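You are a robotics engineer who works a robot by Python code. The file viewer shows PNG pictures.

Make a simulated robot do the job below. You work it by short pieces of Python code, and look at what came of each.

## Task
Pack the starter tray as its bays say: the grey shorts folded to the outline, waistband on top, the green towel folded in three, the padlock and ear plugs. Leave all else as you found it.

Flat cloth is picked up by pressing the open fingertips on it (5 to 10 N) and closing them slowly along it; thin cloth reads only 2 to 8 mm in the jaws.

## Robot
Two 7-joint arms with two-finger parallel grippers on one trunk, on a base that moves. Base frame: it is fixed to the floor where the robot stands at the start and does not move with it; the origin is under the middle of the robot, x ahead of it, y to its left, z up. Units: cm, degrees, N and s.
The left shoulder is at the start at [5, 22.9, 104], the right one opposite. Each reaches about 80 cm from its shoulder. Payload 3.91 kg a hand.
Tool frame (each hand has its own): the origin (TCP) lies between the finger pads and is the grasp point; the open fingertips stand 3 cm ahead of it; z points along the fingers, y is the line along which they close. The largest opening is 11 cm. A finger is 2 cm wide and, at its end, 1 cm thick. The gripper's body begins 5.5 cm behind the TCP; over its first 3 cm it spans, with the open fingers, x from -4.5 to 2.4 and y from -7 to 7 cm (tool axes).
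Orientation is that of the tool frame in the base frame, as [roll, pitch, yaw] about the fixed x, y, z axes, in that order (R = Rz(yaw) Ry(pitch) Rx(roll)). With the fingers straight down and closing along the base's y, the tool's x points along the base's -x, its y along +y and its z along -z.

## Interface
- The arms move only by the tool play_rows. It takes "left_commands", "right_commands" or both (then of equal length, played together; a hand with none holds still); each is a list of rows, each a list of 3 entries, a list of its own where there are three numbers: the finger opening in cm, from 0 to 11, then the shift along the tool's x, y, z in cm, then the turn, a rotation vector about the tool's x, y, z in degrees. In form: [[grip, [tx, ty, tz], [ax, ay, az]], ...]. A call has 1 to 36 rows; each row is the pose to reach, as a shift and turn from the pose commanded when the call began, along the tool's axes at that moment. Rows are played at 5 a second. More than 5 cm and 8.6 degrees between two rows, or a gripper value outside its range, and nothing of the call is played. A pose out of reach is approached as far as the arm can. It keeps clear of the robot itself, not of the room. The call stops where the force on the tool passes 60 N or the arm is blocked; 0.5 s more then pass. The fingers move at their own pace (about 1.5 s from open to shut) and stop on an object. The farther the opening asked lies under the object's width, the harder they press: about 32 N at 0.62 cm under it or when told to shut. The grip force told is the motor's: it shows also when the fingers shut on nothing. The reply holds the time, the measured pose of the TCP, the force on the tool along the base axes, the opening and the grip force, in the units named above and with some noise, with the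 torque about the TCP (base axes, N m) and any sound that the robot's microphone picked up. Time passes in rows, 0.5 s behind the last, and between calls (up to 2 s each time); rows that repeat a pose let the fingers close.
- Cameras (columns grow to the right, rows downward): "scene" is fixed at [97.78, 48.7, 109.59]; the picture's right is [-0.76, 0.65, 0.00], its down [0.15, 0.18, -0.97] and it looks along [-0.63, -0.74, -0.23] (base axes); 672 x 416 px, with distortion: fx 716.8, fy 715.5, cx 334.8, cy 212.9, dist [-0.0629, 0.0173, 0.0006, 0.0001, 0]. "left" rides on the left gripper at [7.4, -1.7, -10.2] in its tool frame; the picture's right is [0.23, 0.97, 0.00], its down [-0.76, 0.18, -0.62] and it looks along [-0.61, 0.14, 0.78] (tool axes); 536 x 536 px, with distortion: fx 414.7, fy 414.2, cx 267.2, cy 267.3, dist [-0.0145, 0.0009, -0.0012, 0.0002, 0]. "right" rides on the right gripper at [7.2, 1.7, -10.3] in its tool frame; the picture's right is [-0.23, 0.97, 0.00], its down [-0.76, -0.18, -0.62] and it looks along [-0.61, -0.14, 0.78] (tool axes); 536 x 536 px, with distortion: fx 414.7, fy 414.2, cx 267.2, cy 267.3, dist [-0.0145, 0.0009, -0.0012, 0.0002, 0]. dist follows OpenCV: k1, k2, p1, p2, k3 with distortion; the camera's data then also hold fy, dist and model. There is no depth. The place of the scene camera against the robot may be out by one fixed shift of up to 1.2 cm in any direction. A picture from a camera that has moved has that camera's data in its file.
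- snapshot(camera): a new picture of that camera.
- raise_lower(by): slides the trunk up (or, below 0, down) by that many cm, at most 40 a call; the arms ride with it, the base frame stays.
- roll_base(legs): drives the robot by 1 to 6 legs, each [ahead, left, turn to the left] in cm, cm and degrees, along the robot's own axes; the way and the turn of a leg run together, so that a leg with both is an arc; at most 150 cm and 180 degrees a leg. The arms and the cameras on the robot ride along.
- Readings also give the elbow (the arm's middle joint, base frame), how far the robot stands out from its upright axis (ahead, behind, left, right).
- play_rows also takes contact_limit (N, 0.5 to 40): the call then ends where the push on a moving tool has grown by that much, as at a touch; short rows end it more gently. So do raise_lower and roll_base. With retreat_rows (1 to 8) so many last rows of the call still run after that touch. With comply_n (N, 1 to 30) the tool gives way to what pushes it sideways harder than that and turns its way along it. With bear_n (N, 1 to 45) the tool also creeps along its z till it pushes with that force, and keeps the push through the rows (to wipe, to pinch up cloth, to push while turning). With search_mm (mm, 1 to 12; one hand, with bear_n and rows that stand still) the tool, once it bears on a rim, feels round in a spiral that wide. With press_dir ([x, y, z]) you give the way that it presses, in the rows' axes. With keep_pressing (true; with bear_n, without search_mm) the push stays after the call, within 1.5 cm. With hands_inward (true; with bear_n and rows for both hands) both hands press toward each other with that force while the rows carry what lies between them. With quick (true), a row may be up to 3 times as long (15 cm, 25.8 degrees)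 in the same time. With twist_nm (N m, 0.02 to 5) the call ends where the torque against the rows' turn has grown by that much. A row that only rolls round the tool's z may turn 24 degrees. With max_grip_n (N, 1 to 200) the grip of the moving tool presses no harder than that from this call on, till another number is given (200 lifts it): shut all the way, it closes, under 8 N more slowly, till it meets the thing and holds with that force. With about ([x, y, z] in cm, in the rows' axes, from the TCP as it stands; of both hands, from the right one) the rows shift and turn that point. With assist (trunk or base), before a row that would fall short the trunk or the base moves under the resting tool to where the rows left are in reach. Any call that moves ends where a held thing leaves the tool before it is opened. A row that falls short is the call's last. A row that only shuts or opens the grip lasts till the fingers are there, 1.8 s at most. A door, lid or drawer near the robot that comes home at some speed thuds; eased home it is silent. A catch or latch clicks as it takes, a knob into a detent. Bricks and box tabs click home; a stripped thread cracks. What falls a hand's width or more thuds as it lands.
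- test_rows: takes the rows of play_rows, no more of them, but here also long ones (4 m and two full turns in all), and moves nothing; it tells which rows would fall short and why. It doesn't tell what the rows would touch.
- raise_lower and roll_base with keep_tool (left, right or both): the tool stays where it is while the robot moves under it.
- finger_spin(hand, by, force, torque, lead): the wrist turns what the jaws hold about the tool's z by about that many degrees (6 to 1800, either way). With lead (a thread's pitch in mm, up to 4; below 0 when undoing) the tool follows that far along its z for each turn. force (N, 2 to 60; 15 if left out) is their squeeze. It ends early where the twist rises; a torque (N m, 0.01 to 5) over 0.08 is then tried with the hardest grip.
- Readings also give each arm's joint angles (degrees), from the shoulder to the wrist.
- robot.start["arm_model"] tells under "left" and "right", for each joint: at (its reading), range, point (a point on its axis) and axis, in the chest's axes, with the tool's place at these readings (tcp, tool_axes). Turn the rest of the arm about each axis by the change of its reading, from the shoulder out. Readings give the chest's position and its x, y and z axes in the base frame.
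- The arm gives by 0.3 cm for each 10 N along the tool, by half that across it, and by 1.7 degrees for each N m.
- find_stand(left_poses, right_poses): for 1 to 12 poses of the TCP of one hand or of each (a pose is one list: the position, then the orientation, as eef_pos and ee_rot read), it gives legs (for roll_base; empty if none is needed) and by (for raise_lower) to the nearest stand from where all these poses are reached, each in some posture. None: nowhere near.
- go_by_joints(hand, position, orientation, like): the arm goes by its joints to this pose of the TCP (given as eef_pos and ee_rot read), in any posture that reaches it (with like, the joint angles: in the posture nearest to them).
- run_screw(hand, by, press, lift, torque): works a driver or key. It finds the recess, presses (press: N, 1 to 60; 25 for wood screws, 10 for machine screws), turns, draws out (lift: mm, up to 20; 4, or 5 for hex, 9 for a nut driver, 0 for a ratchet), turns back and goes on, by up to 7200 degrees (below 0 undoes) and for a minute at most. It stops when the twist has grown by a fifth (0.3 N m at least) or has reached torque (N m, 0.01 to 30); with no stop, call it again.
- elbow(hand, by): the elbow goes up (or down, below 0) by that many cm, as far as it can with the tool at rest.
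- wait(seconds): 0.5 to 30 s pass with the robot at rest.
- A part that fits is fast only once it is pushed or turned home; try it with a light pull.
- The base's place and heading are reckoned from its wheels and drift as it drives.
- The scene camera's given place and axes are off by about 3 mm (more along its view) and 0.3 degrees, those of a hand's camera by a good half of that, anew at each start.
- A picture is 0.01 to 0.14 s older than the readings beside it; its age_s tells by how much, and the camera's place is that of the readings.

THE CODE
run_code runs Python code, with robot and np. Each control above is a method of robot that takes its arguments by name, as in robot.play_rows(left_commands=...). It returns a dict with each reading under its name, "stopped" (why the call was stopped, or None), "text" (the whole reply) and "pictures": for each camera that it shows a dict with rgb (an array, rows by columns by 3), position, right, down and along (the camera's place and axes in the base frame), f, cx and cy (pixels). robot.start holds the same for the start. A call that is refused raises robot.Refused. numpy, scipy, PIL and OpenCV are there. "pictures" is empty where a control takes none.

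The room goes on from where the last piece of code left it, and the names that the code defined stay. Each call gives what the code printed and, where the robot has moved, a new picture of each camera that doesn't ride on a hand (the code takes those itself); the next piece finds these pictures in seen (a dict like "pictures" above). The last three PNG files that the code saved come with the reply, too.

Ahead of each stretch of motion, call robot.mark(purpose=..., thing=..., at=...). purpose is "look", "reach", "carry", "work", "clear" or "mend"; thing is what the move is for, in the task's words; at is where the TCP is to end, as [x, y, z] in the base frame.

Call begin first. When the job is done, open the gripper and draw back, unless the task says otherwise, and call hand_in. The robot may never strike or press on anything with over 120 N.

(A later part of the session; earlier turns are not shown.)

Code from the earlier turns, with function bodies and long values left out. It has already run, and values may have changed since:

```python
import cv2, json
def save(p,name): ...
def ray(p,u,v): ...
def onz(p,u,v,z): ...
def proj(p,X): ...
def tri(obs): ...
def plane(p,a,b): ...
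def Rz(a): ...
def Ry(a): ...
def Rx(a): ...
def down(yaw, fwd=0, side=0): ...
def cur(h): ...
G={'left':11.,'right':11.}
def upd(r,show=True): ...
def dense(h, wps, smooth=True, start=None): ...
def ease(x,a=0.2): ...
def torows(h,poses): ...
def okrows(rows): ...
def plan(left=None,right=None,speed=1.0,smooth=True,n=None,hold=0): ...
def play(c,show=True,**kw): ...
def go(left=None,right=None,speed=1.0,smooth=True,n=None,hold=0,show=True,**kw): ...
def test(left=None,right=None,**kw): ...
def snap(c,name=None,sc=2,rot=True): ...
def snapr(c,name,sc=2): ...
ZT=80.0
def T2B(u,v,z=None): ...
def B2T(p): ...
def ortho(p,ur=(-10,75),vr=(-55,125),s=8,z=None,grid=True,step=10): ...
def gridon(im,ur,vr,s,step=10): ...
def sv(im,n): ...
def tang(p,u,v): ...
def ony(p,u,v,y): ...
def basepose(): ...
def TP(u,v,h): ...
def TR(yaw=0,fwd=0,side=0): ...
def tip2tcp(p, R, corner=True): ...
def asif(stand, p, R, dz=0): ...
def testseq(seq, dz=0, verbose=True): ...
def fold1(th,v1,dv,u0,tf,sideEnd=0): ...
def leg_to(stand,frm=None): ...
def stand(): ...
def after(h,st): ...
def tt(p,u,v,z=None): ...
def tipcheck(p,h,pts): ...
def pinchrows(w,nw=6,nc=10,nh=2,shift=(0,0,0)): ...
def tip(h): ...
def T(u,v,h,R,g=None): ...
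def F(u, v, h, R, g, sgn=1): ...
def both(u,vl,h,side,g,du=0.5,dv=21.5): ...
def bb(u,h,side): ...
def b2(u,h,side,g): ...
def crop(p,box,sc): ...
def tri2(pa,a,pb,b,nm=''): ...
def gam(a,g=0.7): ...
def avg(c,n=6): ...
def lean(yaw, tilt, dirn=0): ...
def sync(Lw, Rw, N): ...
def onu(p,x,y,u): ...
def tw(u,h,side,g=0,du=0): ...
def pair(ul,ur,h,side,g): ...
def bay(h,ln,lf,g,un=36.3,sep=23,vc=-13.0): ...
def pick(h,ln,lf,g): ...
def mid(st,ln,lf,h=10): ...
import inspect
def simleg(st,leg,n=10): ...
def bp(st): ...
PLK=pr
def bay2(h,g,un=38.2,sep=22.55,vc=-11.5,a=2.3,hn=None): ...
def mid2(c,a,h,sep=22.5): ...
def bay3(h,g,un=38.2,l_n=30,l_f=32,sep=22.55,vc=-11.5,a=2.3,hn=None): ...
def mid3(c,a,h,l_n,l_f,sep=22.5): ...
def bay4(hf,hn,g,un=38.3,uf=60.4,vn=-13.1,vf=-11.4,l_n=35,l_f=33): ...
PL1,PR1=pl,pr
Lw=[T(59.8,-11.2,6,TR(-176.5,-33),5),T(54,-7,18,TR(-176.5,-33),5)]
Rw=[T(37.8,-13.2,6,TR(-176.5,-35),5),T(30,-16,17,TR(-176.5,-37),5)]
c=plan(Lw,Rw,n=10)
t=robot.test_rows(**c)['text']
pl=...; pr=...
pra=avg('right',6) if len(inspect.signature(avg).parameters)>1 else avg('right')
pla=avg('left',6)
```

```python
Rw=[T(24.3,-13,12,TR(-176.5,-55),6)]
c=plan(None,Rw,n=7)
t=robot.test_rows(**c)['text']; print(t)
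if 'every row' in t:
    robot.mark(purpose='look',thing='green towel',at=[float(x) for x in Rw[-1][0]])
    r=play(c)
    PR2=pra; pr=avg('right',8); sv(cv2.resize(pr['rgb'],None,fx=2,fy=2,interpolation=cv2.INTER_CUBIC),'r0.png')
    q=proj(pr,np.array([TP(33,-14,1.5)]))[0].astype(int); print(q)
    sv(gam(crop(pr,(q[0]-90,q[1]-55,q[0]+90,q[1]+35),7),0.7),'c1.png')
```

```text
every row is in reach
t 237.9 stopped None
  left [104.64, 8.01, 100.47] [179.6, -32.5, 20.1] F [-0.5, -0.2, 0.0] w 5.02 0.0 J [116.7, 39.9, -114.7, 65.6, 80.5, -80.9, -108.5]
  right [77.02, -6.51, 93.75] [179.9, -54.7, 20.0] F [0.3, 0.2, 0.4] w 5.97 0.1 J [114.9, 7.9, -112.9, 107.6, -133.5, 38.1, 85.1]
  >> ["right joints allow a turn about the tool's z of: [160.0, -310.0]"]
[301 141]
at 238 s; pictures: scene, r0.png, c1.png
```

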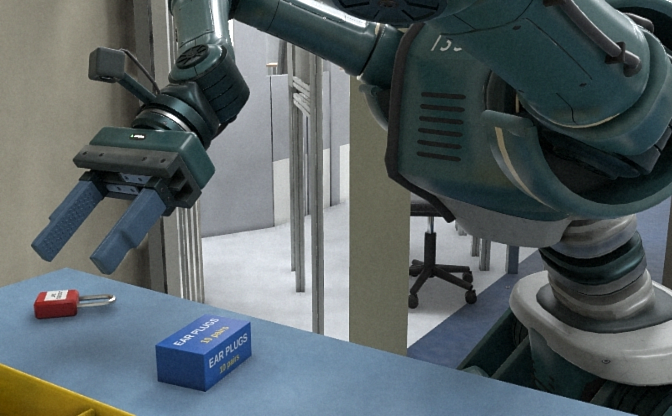

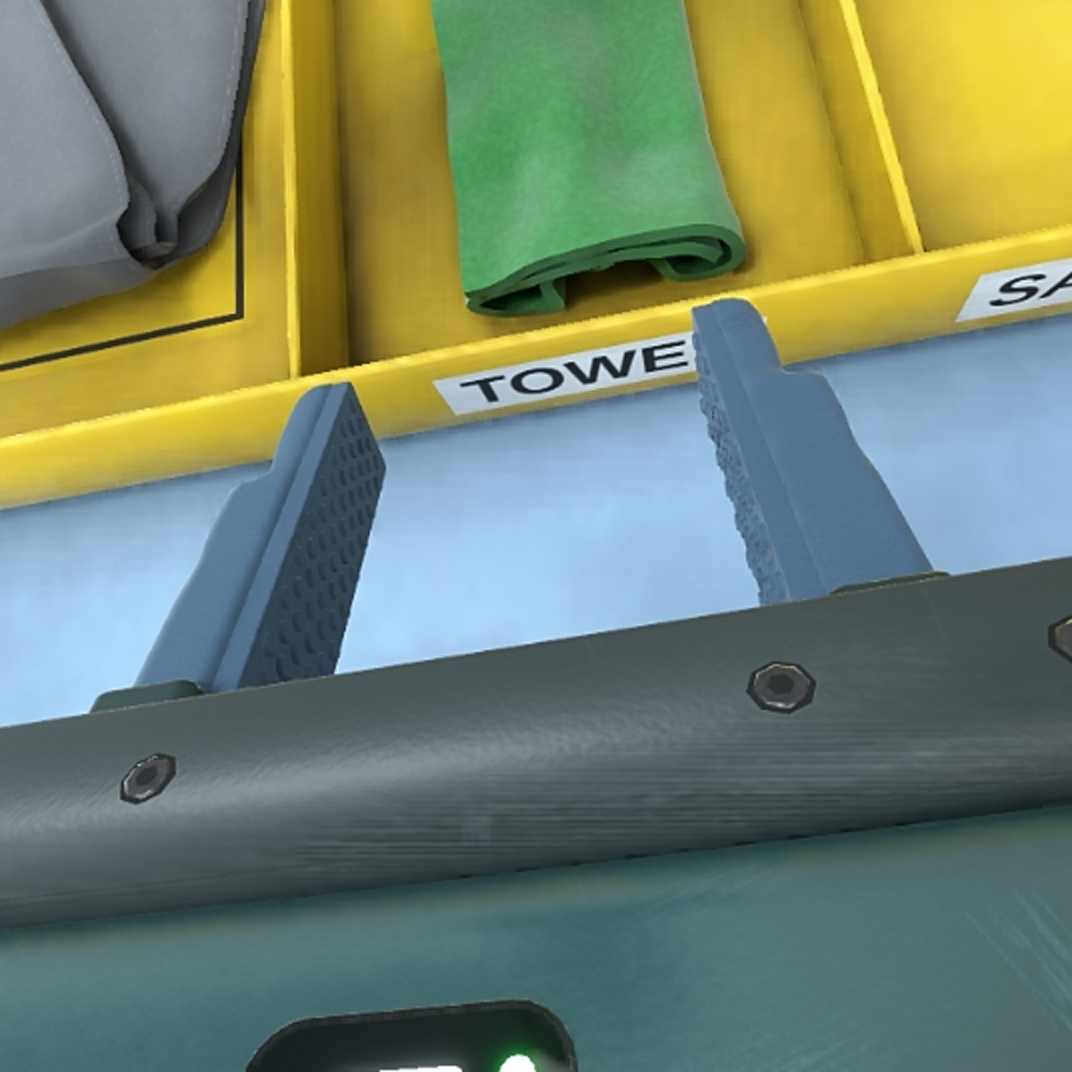

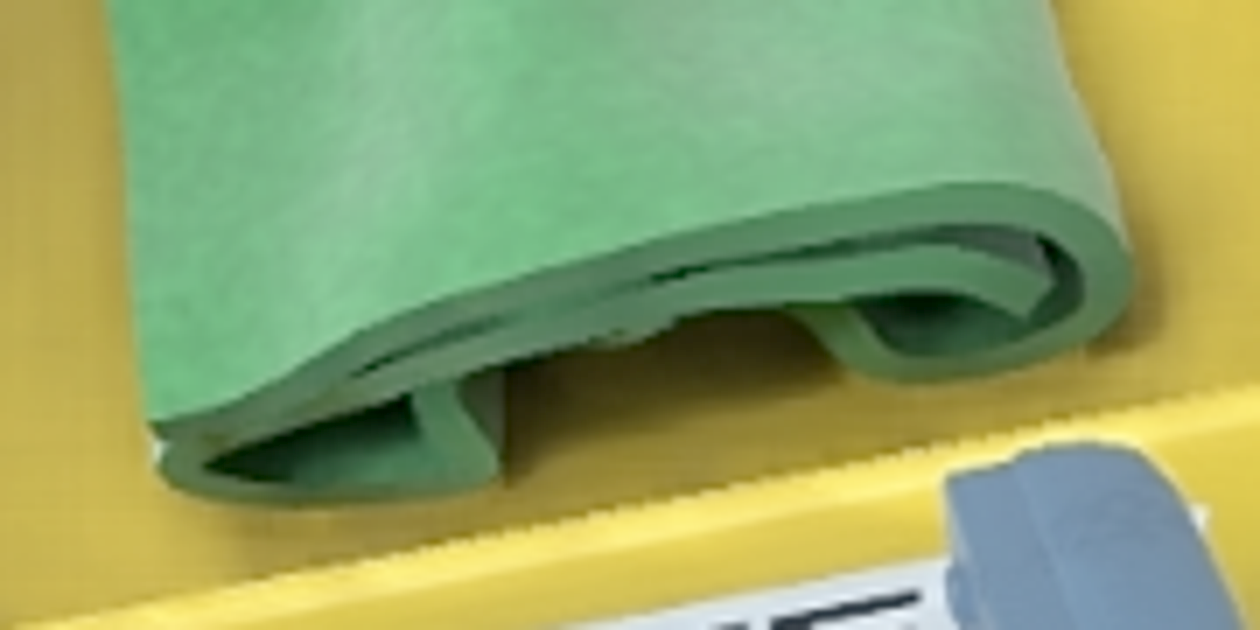

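```python
for px in [(740,350),(720,430),(505,380),(470,540),(770,210),(542,144)]: print('L',px,tt(pla,*px,ZT+2.0))
for px in [(610,40),(635,200),(360,40),(385,200)]: print('R',px,tt(PR2,*px,ZT+2.0))
for px in [(430,5),(372,290),(938,125),(838,550)]: print('Ltop',px,tt(pla,*px,ZT+4.3))
for px in [(195,5),(270,470),(745,5),(803,395)]: print('Rtop',px,tt(PR2,*px,ZT+4.3))
def two(uf,vf,un,vn,h,g=0,l_n=35,l_f=31): return {'left':T(uf,vf,h,TR(-176.5,-l_f),g),'right':T(un,vn,h,TR(-176.5,-l_n),g)}
st=stand()
for un in (39,40):
  print(testseq([(st,two(57,-14,34,-16,8)),(st,two(58,-15,un,-17.2,4.5)),(st,two(58,-15,un,-17.2,1.3)),(st,two(58,-18,un,-20.2,1.3)),(st,two(58,-11,un,-13,1.3)),(st,two(58,-7.5,un,-9.5,1.3))])[:300])
```

```text
L (740, 350) [ 59.3 -15.9  82. ]
L (720, 430) [ 56.1 -16.   82. ]
L (505, 380) [55.8 -7.5 82. ]
L (470, 540) [49.7 -7.7 82. ]
L (770, 210) [ 64.6 -15.6  82. ]
L (542, 144) [64.3 -6.7 82. ]
R (610, 40) [ 43.9 -18.3  82. ]
R (635, 200) [ 38.3 -18.4  82. ]
R (360, 40) [45.8 -9.3 82. ]
R (385, 200) [39.9 -9.5 82. ]
Ltop (430, 5) [66.6 -2.  84.3]
Ltop (372, 290) [57.3 -2.3 84.3]
Ltop (938, 125) [ 68.3 -20.   84.3]
Ltop (838, 550) [ 52.8 -20.9  84.3]
Rtop (195, 5) [46.8 -4.2 84.3]
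Rtop (270, 470) [30.4 -4.8 84.3]
Rtop (745, 5) [ 42.9 -22.6  84.3]
Rtop (803, 395) [ 30.4 -22.9  84.3]
left hand would fall short: row 4 (row 4: the arm is stretched; short by 2.0 cm and 0.0 degrees; another posture of the arm reaches the last pose; with assist the robot looks for a place from which the rows are in reach)
right hand would fall short: row 5, 6 (row 5: joint 2 at its end (1 is at the s
left hand would fall short: row 4 (row 4: the arm is stretched; short by 2.0 cm and 0.0 degrees; another posture of the arm reaches the last pose; with assist the robot looks for a place from which the rows are in reach)
right hand would fall short: row 2, 3, 4, 5, 6 (row 2: joint 2 at its end (1 is
at 238 s; pictures: scene
```

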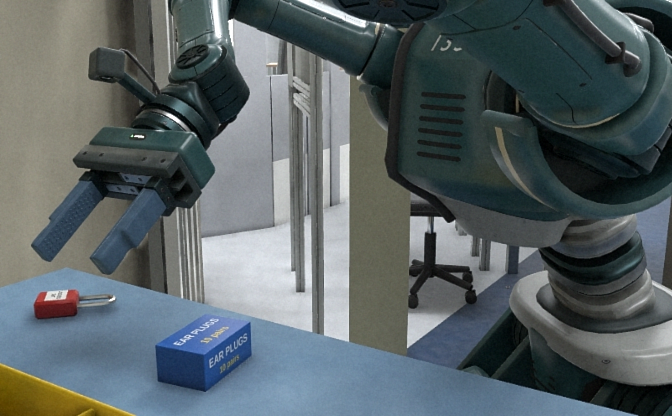

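```python
print(tt(PL1,765,420,ZT+1.8),tt(PL1,800,240,ZT+1.8),tt(PR1,800,390,ZT+1.8),tt(PR1,760,100,ZT+1.8))
A_=two(56.8,-14.7,38.0,-17.1,2.3,0,36,34)
Lw=[T(56,-13,9,TR(-176.5,-34),0),T(56.8,-14.7,5,TR(-176.5,-34),0),A_['left']]
Rw=[T(32,-16,10.5,TR(-176.5,-43),0.5),T(37.6,-17.1,5.2,TR(-176.5,-36),0),A_['right']]
c,dist=sync(Lw,Rw,15); print(dist)
t=robot.test_rows(**c)['text']; print(t)
print(testseq([(st,A_),(st,two(56.8,-17.7,38,-20.1,1.4,0,36,34)),(st,two(57.8,-10,38,-12.5,1.4,0,36,34)),(st,two(57.8,-7,38,-9.5,1.4,0,37,34))])[:400])
```

```text
[ 61.4 -15.8  81.8] [ 64.9 -15.5  81.8] [ 37.7 -17.9  81.8] [ 42.8 -17.8  81.8]
[30.7, 30.1, 29.1, 27.9, 26.8, 25.8, 24.8, 23.7, 22.4, 21.0, 19.9, 19.3, 19.0, 19.0, 19.0]
every row is in reach
every row is in reach
at 238 s; pictures: scene
```

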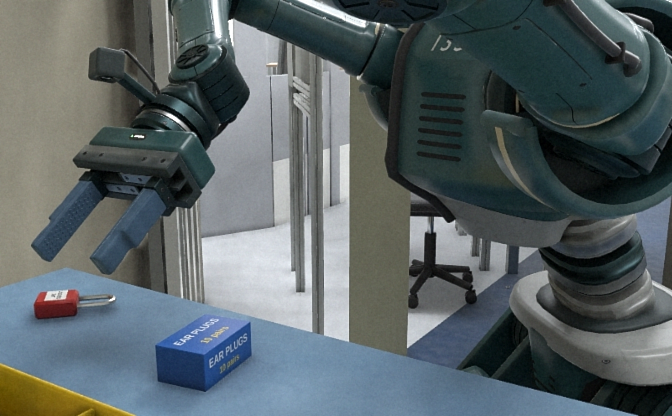

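```python
A_=two(56.8,-14.8,38.0,-16.8,2.2,0,36,34)
Lw=[T(56,-13,9,TR(-176.5,-34),0),T(56.8,-14.8,5,TR(-176.5,-34),0),A_['left']]
Rw=[T(32,-16,10.5,TR(-176.5,-43),0.5),T(37.6,-16.8,5.2,TR(-176.5,-36),0),A_['right']]
c,dist=sync(Lw,Rw,15)
robot.mark(purpose='mend',thing='green towel',at=[float(x) for x in A_['right'][0]])
r=play(c)
def dragrows(h,duv,nw=3,n=8):
    p,R=cur(h); d=R.inv().apply(TP(duv[0],duv[1],0)-TP(0,0,0))
    return [[G[h],[0,0,0],[0,0,0]]]*nw+[[G[h],[float(x) for x in (d*ease((i+1)/n)).round(3)],[0,0,0]] for i in range(n)]
pd=[float(x) for x in cur('right')[1].inv().apply([0,0,-1]).round(3)]; print(pd)
r=play({'left_commands':dragrows('left',(0.1,-3)),'right_commands':dragrows('right',(0.1,-3))},bear_n=3.5,press_dir=pd)
print(tip('left'),tip('right'))
pl=snap('left','l0.png'); pr=snap('right','r0.png')
```

```text
t 241.4 stopped None
  left [109.54, 1.34, 84.73] [-179.7, -34.3, 20.0] F [-0.3, -0.2, 0.4] w 0.0 25.4 J [94.4, 22.7, -114.7, 39.4, 77.4, -65.4, -107.7]
  right [91.98, -5.99, 84.6] [179.9, -36.1, 20.2] F [0.1, 0.3, 0.6] w 0.0 23.0 J [94.4, -19.3, -112.1, 41.2, -77.4, 42.5, 13.6]
  >> ["left joints allow a turn about the tool's z of: [60.0, -280.0]", "right joints allow a turn about the tool's z of: [160.0, -180.0]"]
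[-0.589, -0.001, 0.808]
t 244.1 stopped None
  left [110.4, -1.48, 84.12] [-179.7, -34.5, 19.9] F [-0.9, 1.0, 3.7] w 0.0 24.8 J [89.5, 12.0, -111.8, 20.1, 79.5, -64.4, -116.0]
  right [92.89, -8.8, 83.98] [179.9, -36.1, 20.2] F [-0.4, 1.0, 2.6] w 0.0 22.0 J [92.0, -17.9, -110.5, 37.3, -76.1, 43.1, 7.2]
  >> ["left joints allow a turn about the tool's z of: [50.0, -290.0]", "right joints allow a turn about the tool's z of: [170.0, -180.0]"]
[ 56.97 -17.69   1.65] [ 38.17 -19.78   1.56]
snap 119 left [110.11   0.21  96.77]
snap 120 right [ 93.17 -10.46  96.55]
at 244 s; pictures: scene, l0.png, r0.png
```

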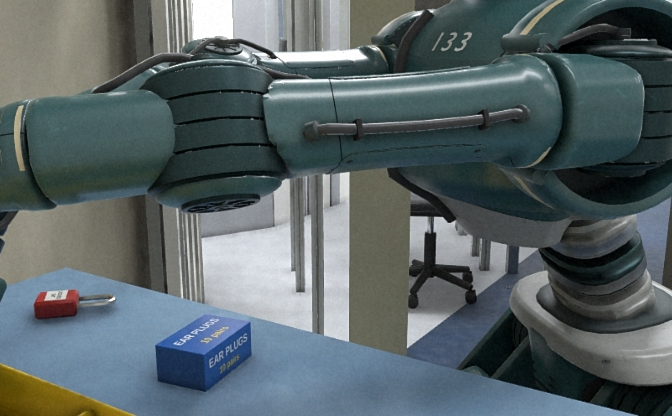

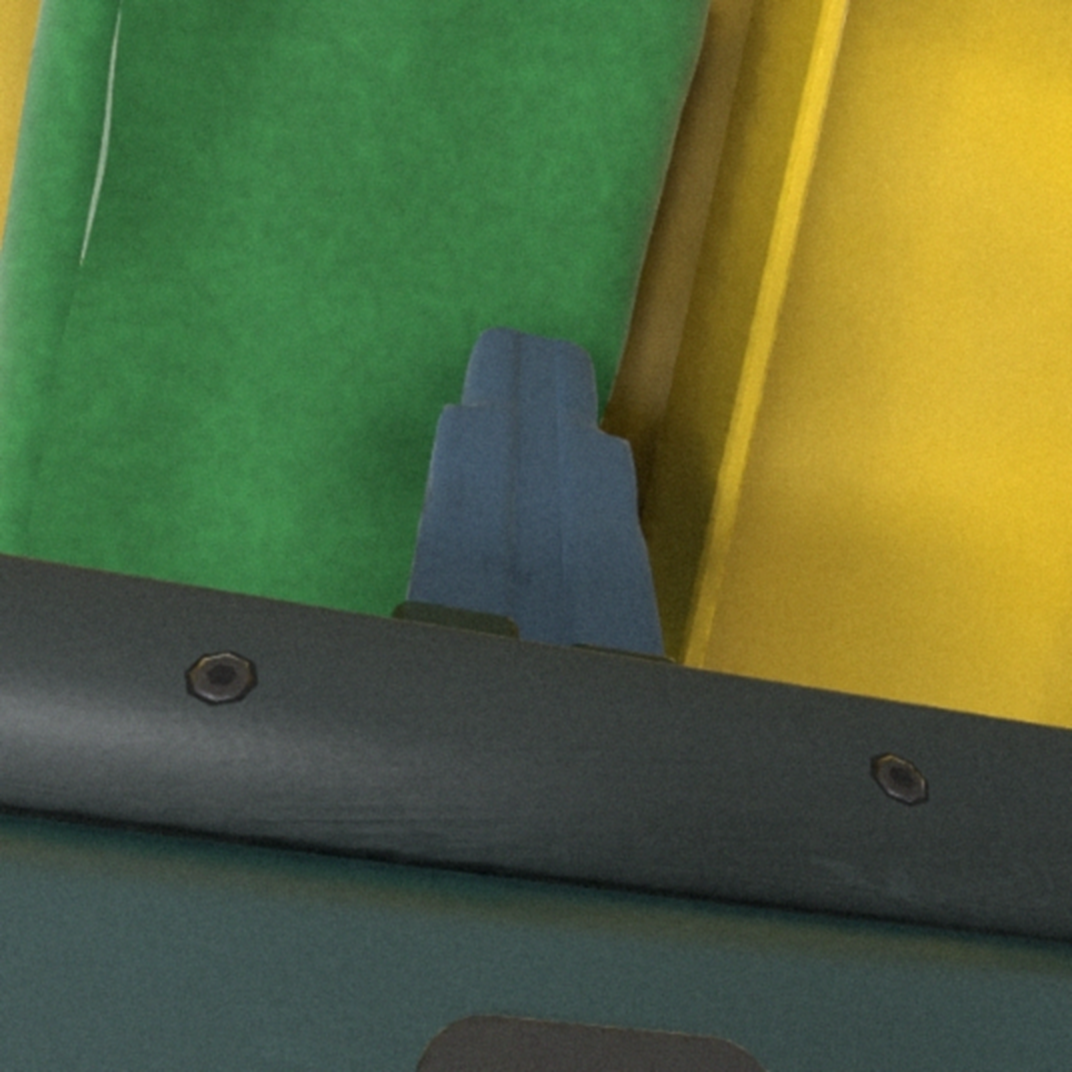

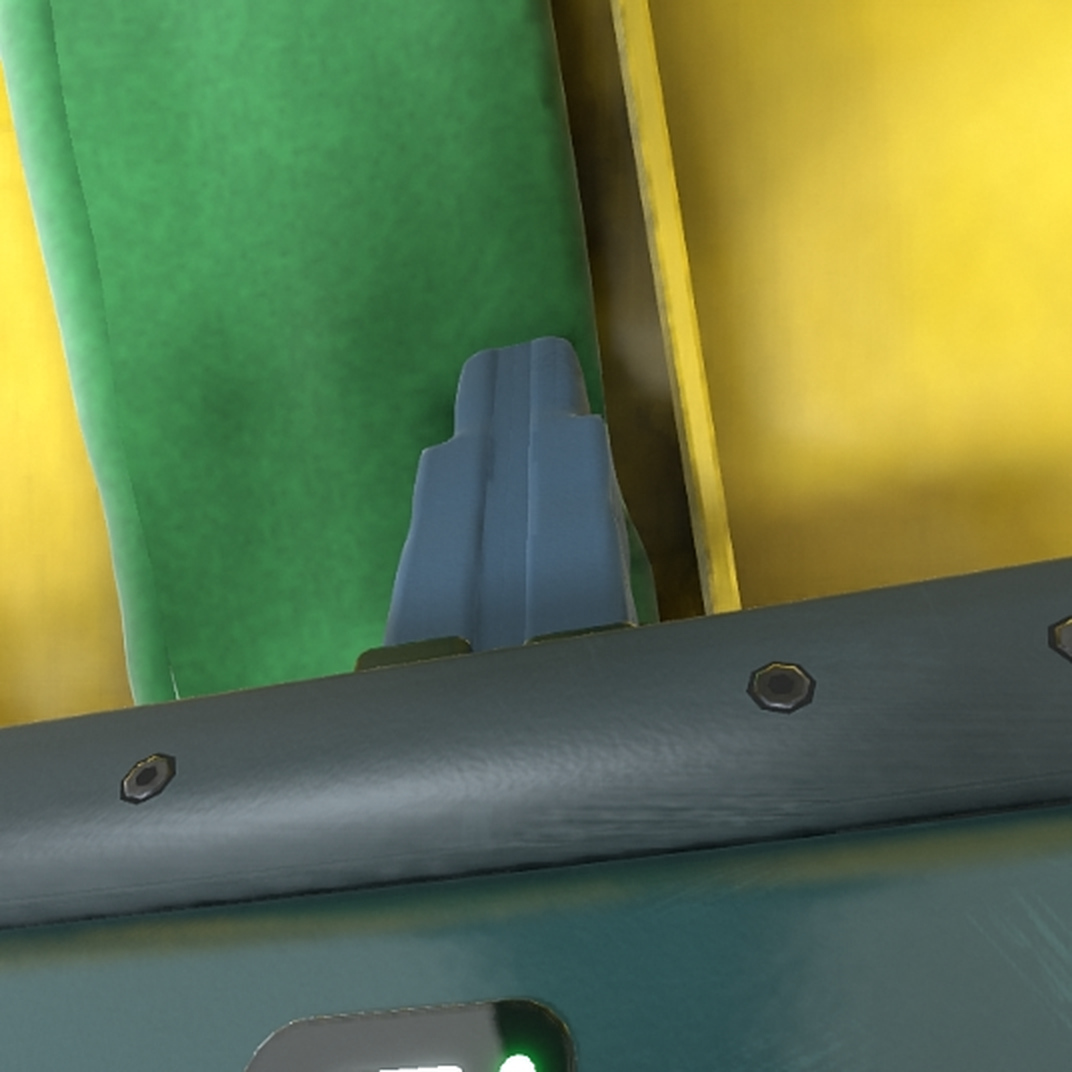

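```python
for a,b in [((30,40),(688,100)),((2,250),(632,340))]: print('L',tt(pl,*a,ZT+1.3),tt(pl,*b,ZT+1.3))
for a,b in [((8,80),(551,10)),((82,420),(598,340)),((132,690),(655,600))]: print('R',tt(pr,*a,ZT+1.3),tt(pr,*b,ZT+1.3))
```

```text
L [60.8 -7.9 81.3] [ 63.2 -19.1  81.3]
L [57.2 -8.2 81.3] [ 58.7 -19.2  81.3]
R [ 45.8 -10.1  81.3] [ 44.9 -20.9  81.3]
R [ 38.9 -10.7  81.3] [ 39.  -21.   81.3]
R [ 33.4 -10.9  81.3] [ 34.2 -21.5  81.3]
at 244 s; pictures: none, as the robot has not moved
```

```python
Lw=[T(56.3,-17.3,5.5,TR(-176.5,-34),0),T(48,-4,20,TR(-176.5,-38),9)]
Rw=[T(37.6,-19.6,5.5,TR(-176.5,-36),0),T(26,-17,13,TR(-176.5,-50),7)]
c,dist=sync(Lw,Rw,12)
t=robot.test_rows(**c)['text']; print(t)
if 'every row' in t:
    robot.mark(purpose='clear',thing='green towel',at=[float(x) for x in Rw[-1][0]])
    r=play(c)
    pl=snap('left','l0.png')
    pr=avg('right',8); sv(cv2.resize(pr['rgb'],None,fx=2,fy=2,interpolation=cv2.INTER_CUBIC),'r0.png')
    q=proj(pr,np.array([TP(33,-16,1.5)]))[0].astype(int); print(q)
    sv(gam(crop(pr,(q[0]-100,q[1]-55,q[0]+100,q[1]+35),6),0.7),'c1.png')
```

```text
every row is in reach
t 247.5 stopped None
  left [97.9, 9.08, 102.26] [179.9, -37.8, 19.8] F [-0.5, -0.1, 0.0] w 9.1 0.0 J [123.4, 49.0, -114.3, 89.7, 73.6, -88.1, -95.8]
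  right [79.86, -9.73, 94.81] [179.9, -50.1, 19.9] F [0.4, 0.2, 0.2] w 7.07 0.1 J [120.0, 7.3, -117.8, 99.2, -113.4, 29.3, 68.6]
  >> ["left joints allow a turn about the tool's z of: [70.0, -270.0]", "right joints allow a turn about the tool's z of: [170.0, -310.0]"]
snap 121 left [ 96.91  10.59 114.9 ]
[272 159]
at 248 s; pictures: scene, l0.png, r0.png, c1.png
```

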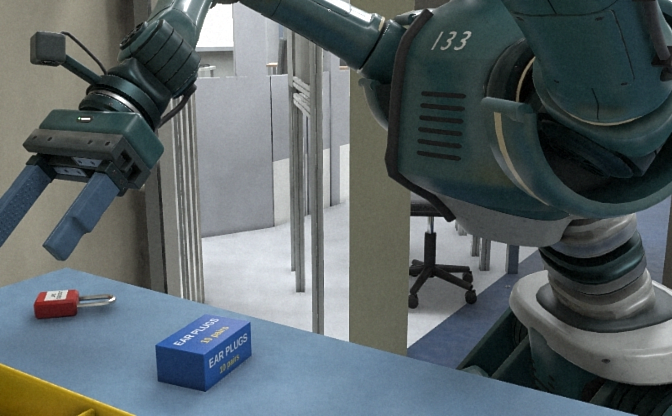

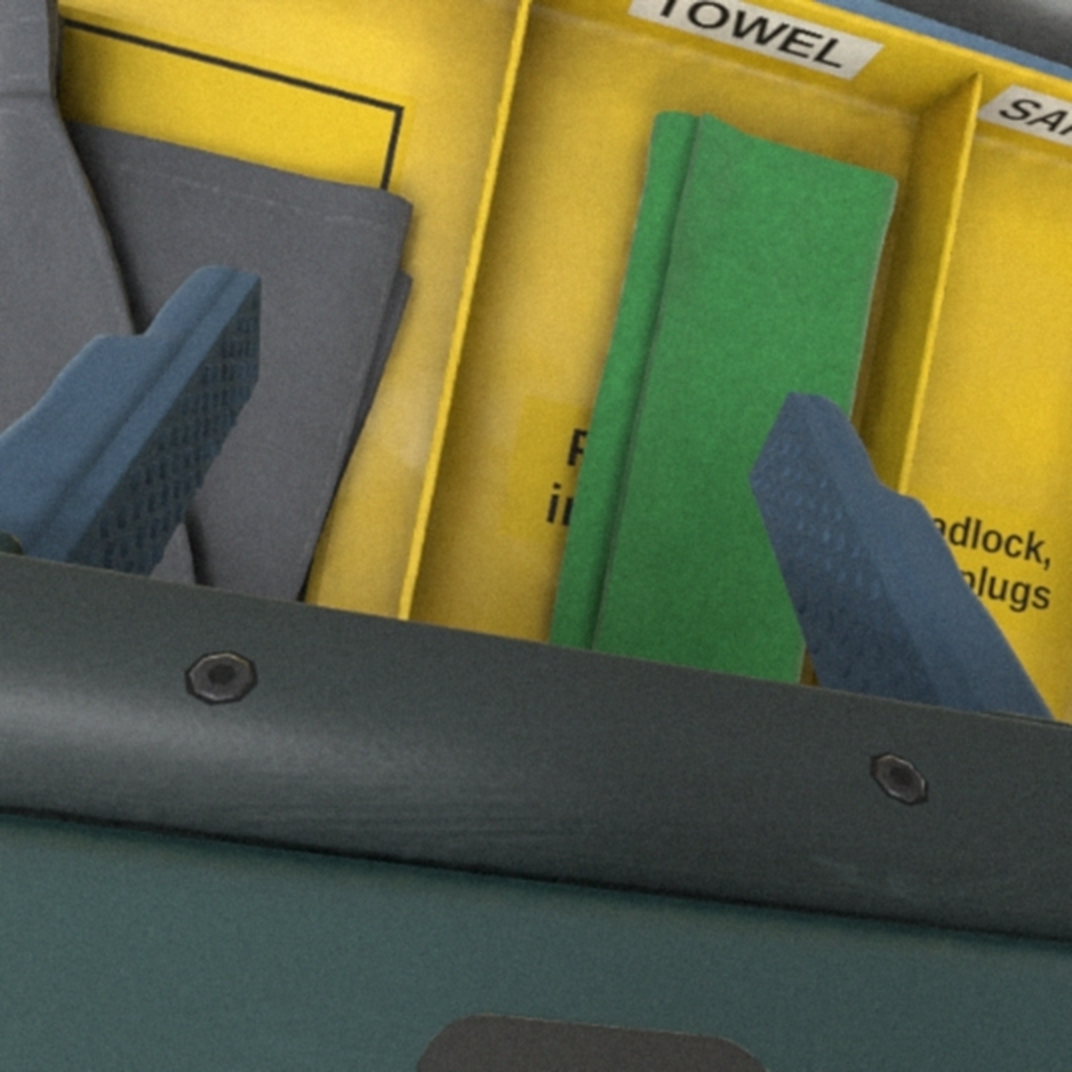

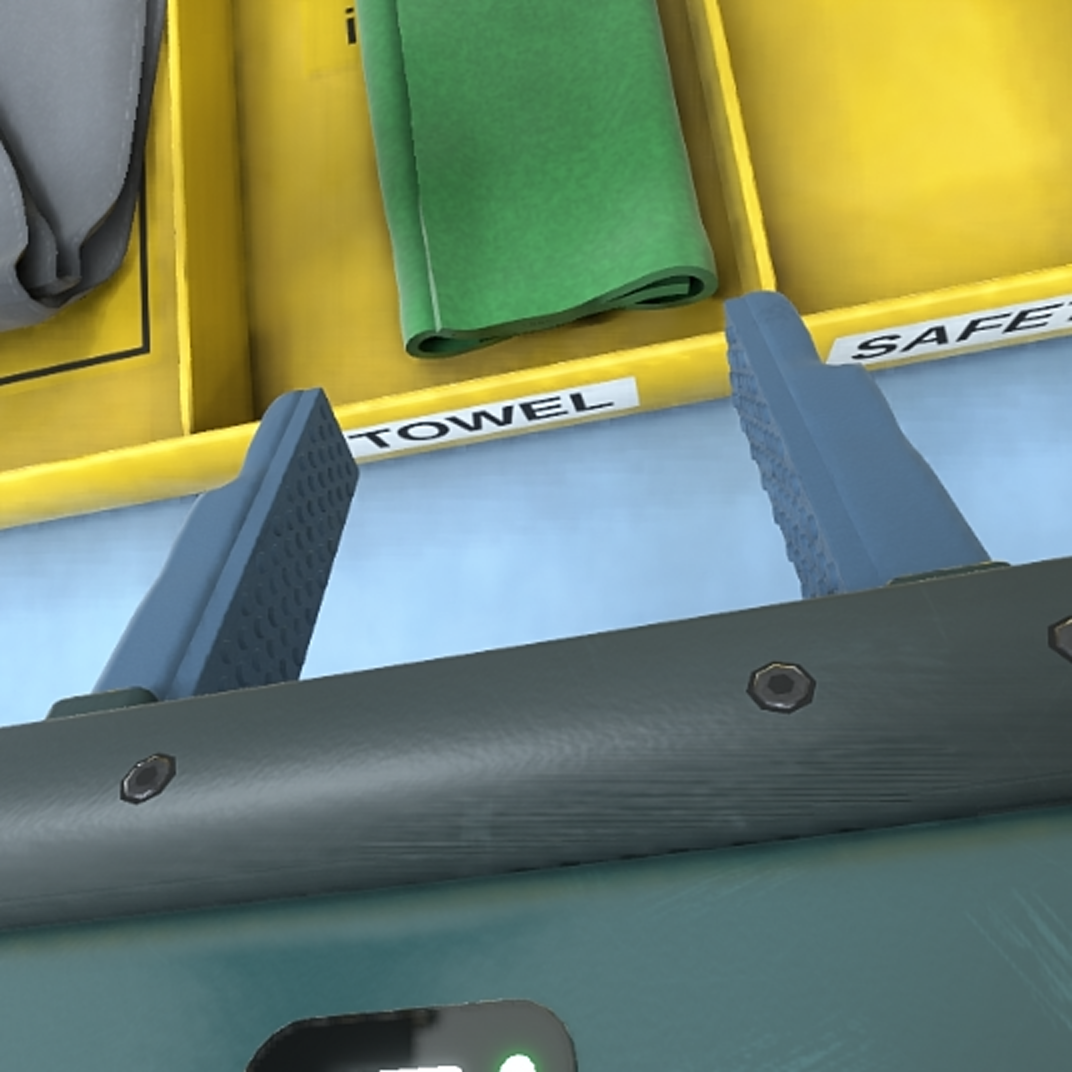

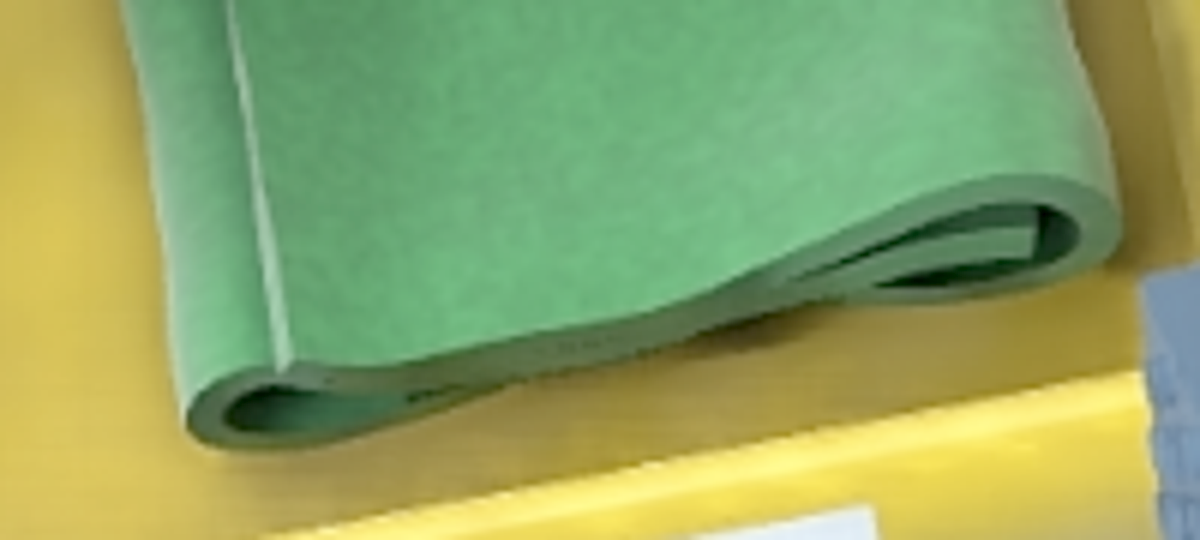

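```python
st=stand(); print(st)
for z in (1.6,2.0,2.4): print(z,[tt(PLK,*px,ZT+z)[:2] for px in [(1050,153),(1070,283),(905,327),(880,197)]])
S2=(-19.6,3,3)
lg=leg_to(S2); print(lg); print(simleg(st,lg).round(1)[::2])
def lockseq(y0,y1,ul,ll):
    return [(st,{'right':T(12.35,-31.95,10,TR(y0,0),7)}),(S2,{'right':T(12.35,-31.95,10,TR(y0,0),7)}),(S2,{'right':T(12.35,-31.95,0.4,TR(y0,0),7)}),(S2,{'right':T(25,-31,9,TR((y0+y1)/2,ll),7)}),(S2,{'right':T(ul,-29.7,8,TR(y1,ll),7)}),(S2,{'right':T(ul,-29.7,0.8,TR(y1,ll),7)}),
      (S2,{'right':T(30,-22,12,TR(y1,ll),7)}),(S2,{'right':T(13.5,-8,10,TR(y1+8,0),7)}),(S2,{'right':T(13.5,-8,0.8,TR(y1+8,0),7)}),(S2,{'right':T(37,-29.7,9,TR(y1,0),7)}),(S2,{'right':T(37,-29.7,1.2,TR(y1,0),7)})]
for a in [(-221,-178,46,0),(-221,-178,47,-10),(-41,2,46,0),(-41,2,47,10)]:
    print(a,testseq(lockseq(*a))[:260])
```

```text
[-20.43   8.49 -44.4 ]
1.6 [array([ 15.4, -32.3]), array([ 13.1, -34.9]), array([  9.7, -32. ]), array([ 12.1, -29.3])]
2.0 [array([ 15.2, -32.2]), array([ 12.9, -34.8]), array([  9.6, -31.9]), array([ 12. , -29.2])]
2.4 [array([ 15. , -32.1]), array([ 12.8, -34.6]), array([  9.5, -31.8]), array([ 11.8, -29.2])]
[2.8, -4.99, 47.4]
[[-20.4   8.5 -44.4]
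 [-20.6   7.4 -34.9]
 [-20.7   6.2 -25.4]
 [-20.5   5.1 -16. ]
 [-20.1   4.   -6.5]
 [-19.6   3.    3. ]]
(-221, -178, 46, 0) every row is in reach
(-221, -178, 47, -10) every row is in reach
(-41, 2, 46, 0) right hand would fall short: row 5, 6 (row 5: joint 7 at its end (1 is at the shoulder); short by 1.5 cm and 2.0 degrees; another posture of the arm reaches the last pose; with assist the robot looks for a place from which the rows are in reach)
(-41, 2, 47, 10) every row is in reach
at 248 s; pictures: scene
```

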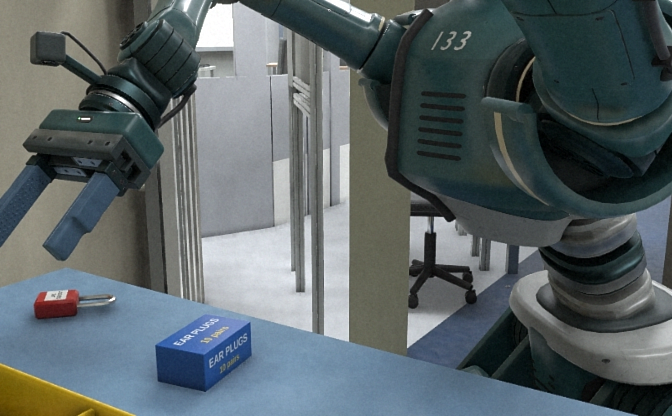

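```python
Lw=[T(37,13,29,TR(-170,-38),11)]
Rw=[T(12.4,-32.0,9,TR(-221,0),6.5)]
c=plan(Lw,Rw,n=13)
t=robot.test_rows(**c)['text']; print(t)
print(testseq([(st,{'left':Lw[0],'right':Rw[0]}),((-20.6,6,-22),{'left':Lw[0],'right':Rw[0]}),(S2,{'left':Lw[0],'right':Rw[0]})]))
if 'every row' in t:
    robot.mark(purpose='reach',thing='padlock',at=[float(x) for x in Rw[-1][0]])
    r=play(c)
    pl=avg('left',4); sv(ortho(pl,(28,72),(-12,42),s=20,z=ZT+1.0,step=5),'o1.png'); sv(cv2.resize(pl['rgb'],None,fx=2,fy=2,interpolation=cv2.INTER_CUBIC),'l0.png')
    pr=snap('right','r0.png')
```

```text
every row is in reach
every row is in reach
t 250.6 stopped None
  left [82.51, 22.05, 111.42] [-179.9, -38.0, 26.5] F [-0.4, -0.1, 0.1] w 10.93 0.0 J [153.5, 71.5, -115.5, 118.2, 82.7, -115.3, -93.7]
  right [73.33, -27.19, 91.92] [-179.8, 0.1, -24.5] F [-0.1, 0.0, 0.2] w 6.48 0.1 J [117.2, 13.2, -120.5, 76.7, -57.5, 75.6, 48.5]
  >> ["left joints allow a turn about the tool's z of: [70.0, -260.0]", "right joints allow a turn about the tool's z of: [130.0, -220.0]"]
snap 122 right [ 79.14 -31.8  102.19]
at 251 s; pictures: scene, o1.png, l0.png, r0.png
```

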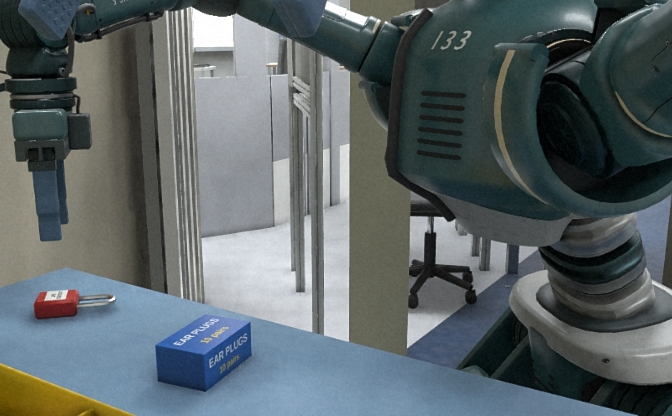

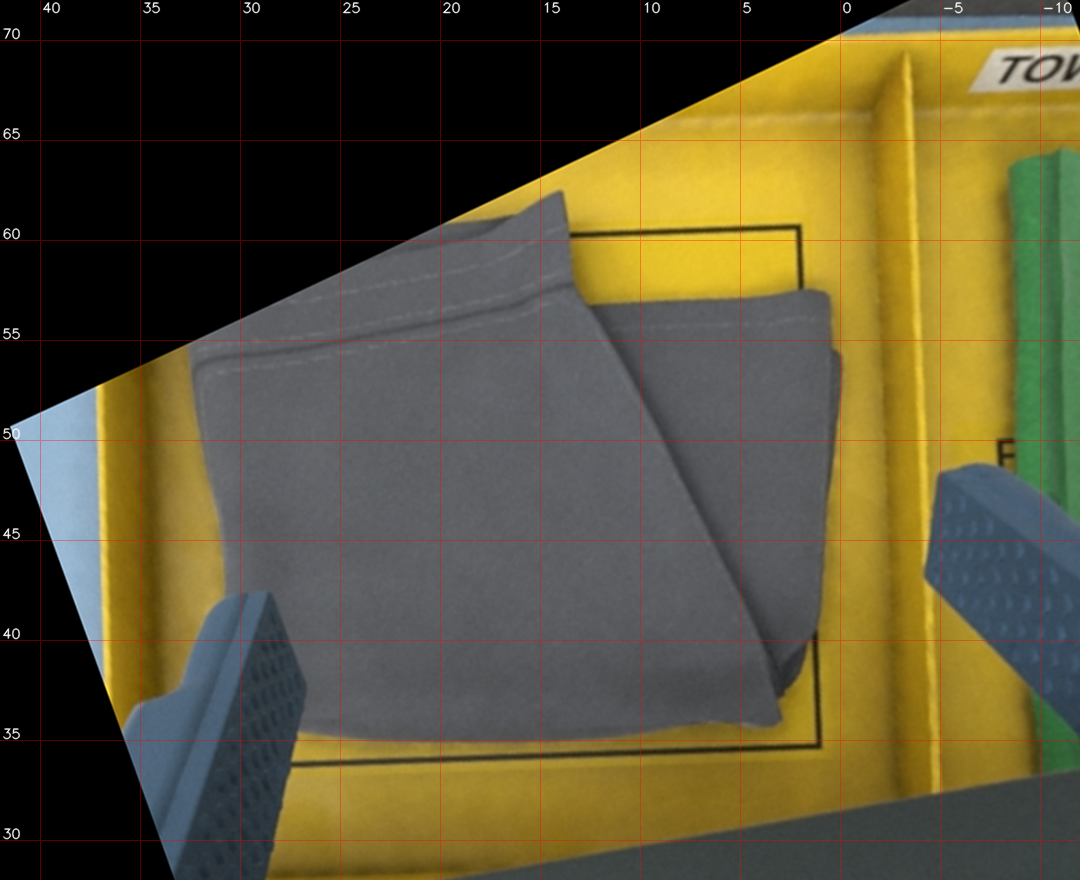

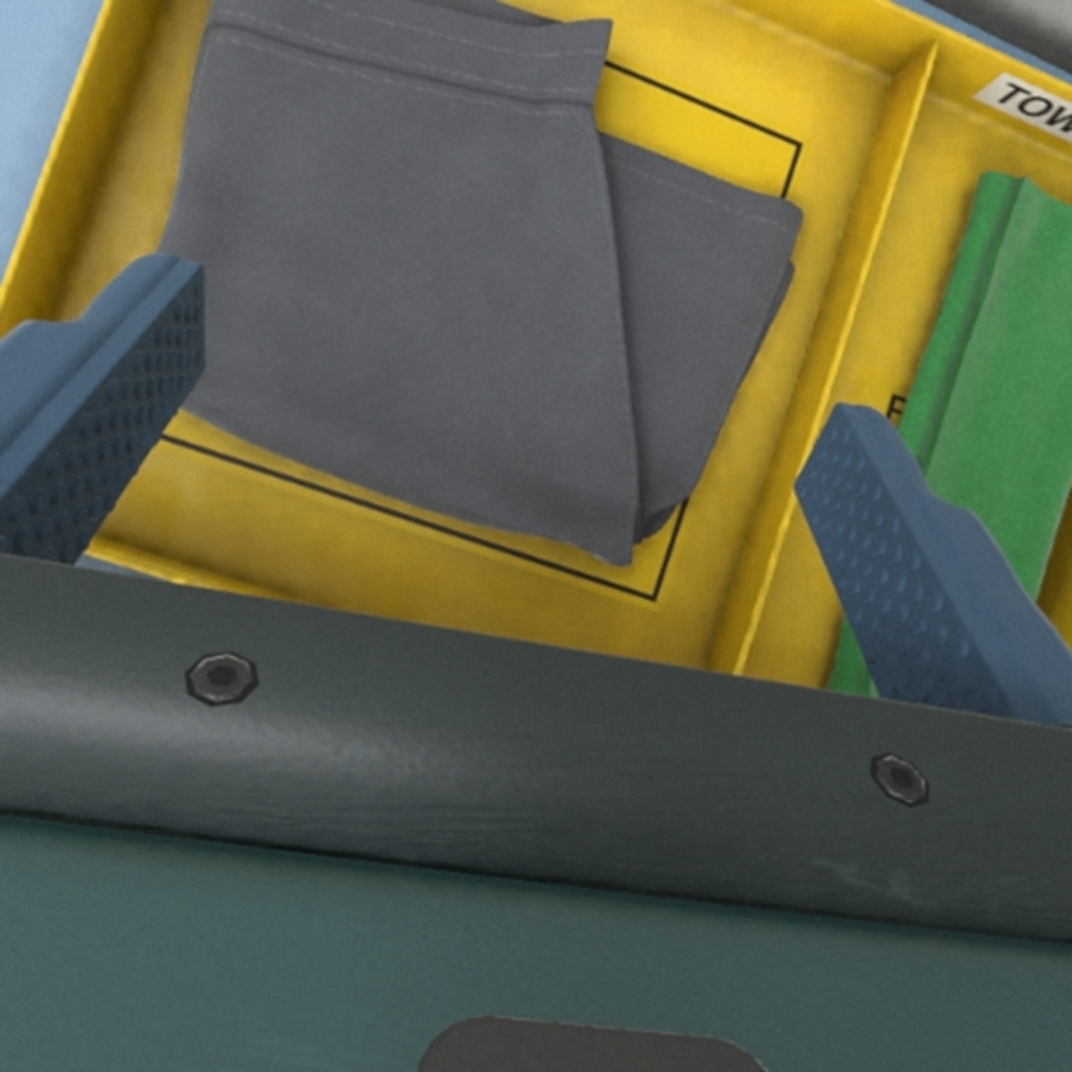

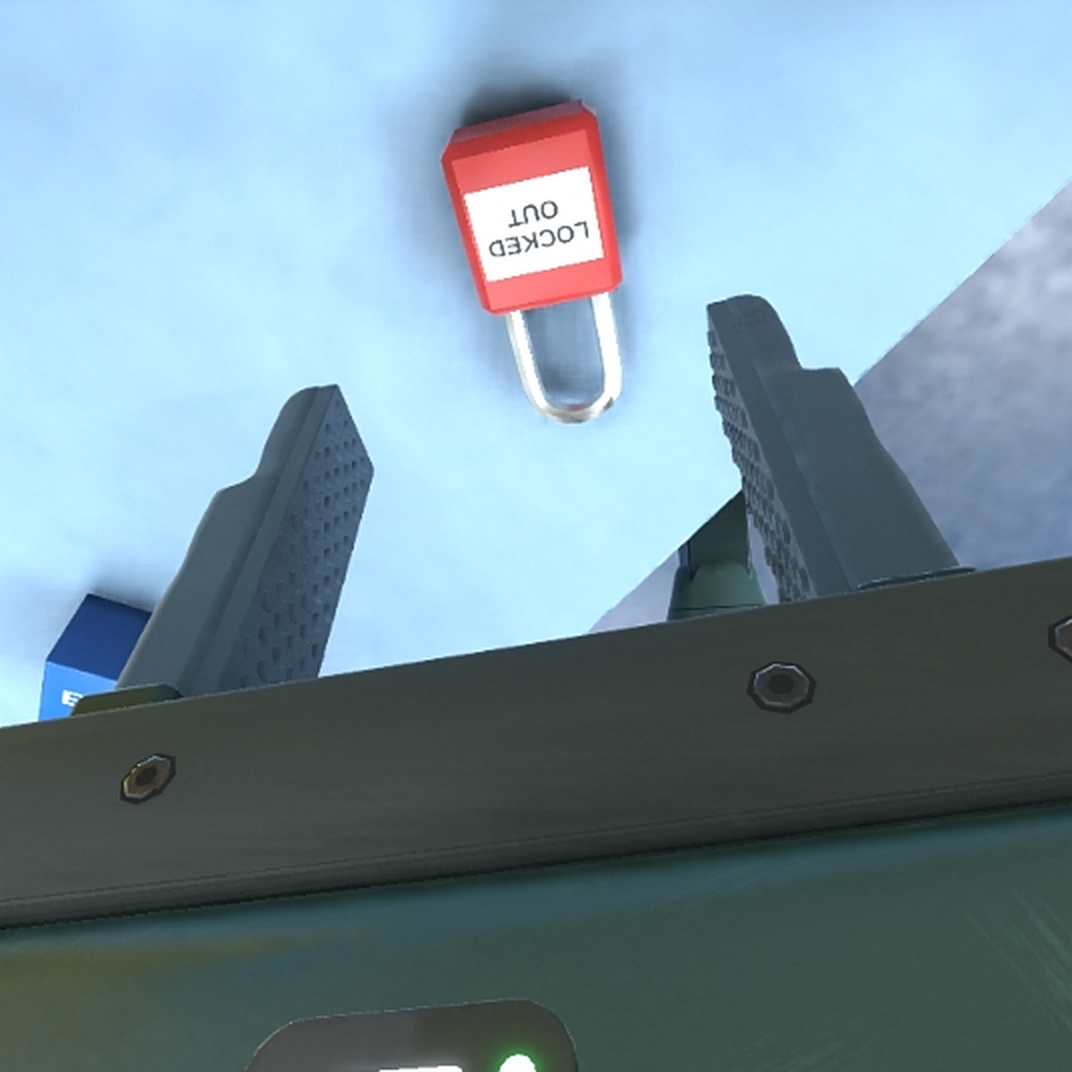

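```python
tri2(PLK,(1018,172),pr,(464,194),'lab1'); tri2(PLK,(1035,281),pr,(588,167),'lab2'); tri2(PLK,(953,302),pr,(603,258),'lab3'); tri2(PLK,(932,193),pr,(487,282),'lab4')
lg=leg_to(S2); print(lg)
robot.mark(purpose='reach',thing='padlock',at=[float(x) for x in cur('right')[0]])
r=upd(robot.roll_base(legs=[lg],keep_tool='both'))
print(stand(),tip('left'),tip('right'))
PR3=pr; pr=snap('right','r0.png'); pl=snap('left','l0.png')
```

```text
lab1 [ 14.6 -32.    1.4] [0.09, 0.09]
lab2 [ 12.6 -34.3   1.4] [0.12, 0.12]
lab3 [ 10.9 -32.8   1.4] [0.11, 0.11]
lab4 [ 12.9 -30.5   1.3] [0.12, 0.12]
[2.8, -4.99, 47.4]
t 257.8 stopped None
  left [82.27, 22.57, 111.44] [-179.8, -38.0, 27.1] F [-0.3, -0.4, 0.1] w 10.93 0.1 J [129.1, 18.3, -102.9, 84.2, 90.6, -81.9, -108.6]
  right [73.58, -26.7, 91.94] [180.0, 0.2, -24.2] F [0.0, 0.1, 0.1] w 6.48 0.1 J [161.1, 92.4, -145.0, 129.6, -81.2, 103.7, 83.8]
[-19.56   3.38   3.5 ] [36.89 13.56 29.08] [ 12.82 -31.6    8.94]
snap 123 right [ 79.43 -31.27 102.21]
snap 124 left [ 81.07  23.86 124.08]
at 258 s; pictures: scene, r0.png, l0.png
```

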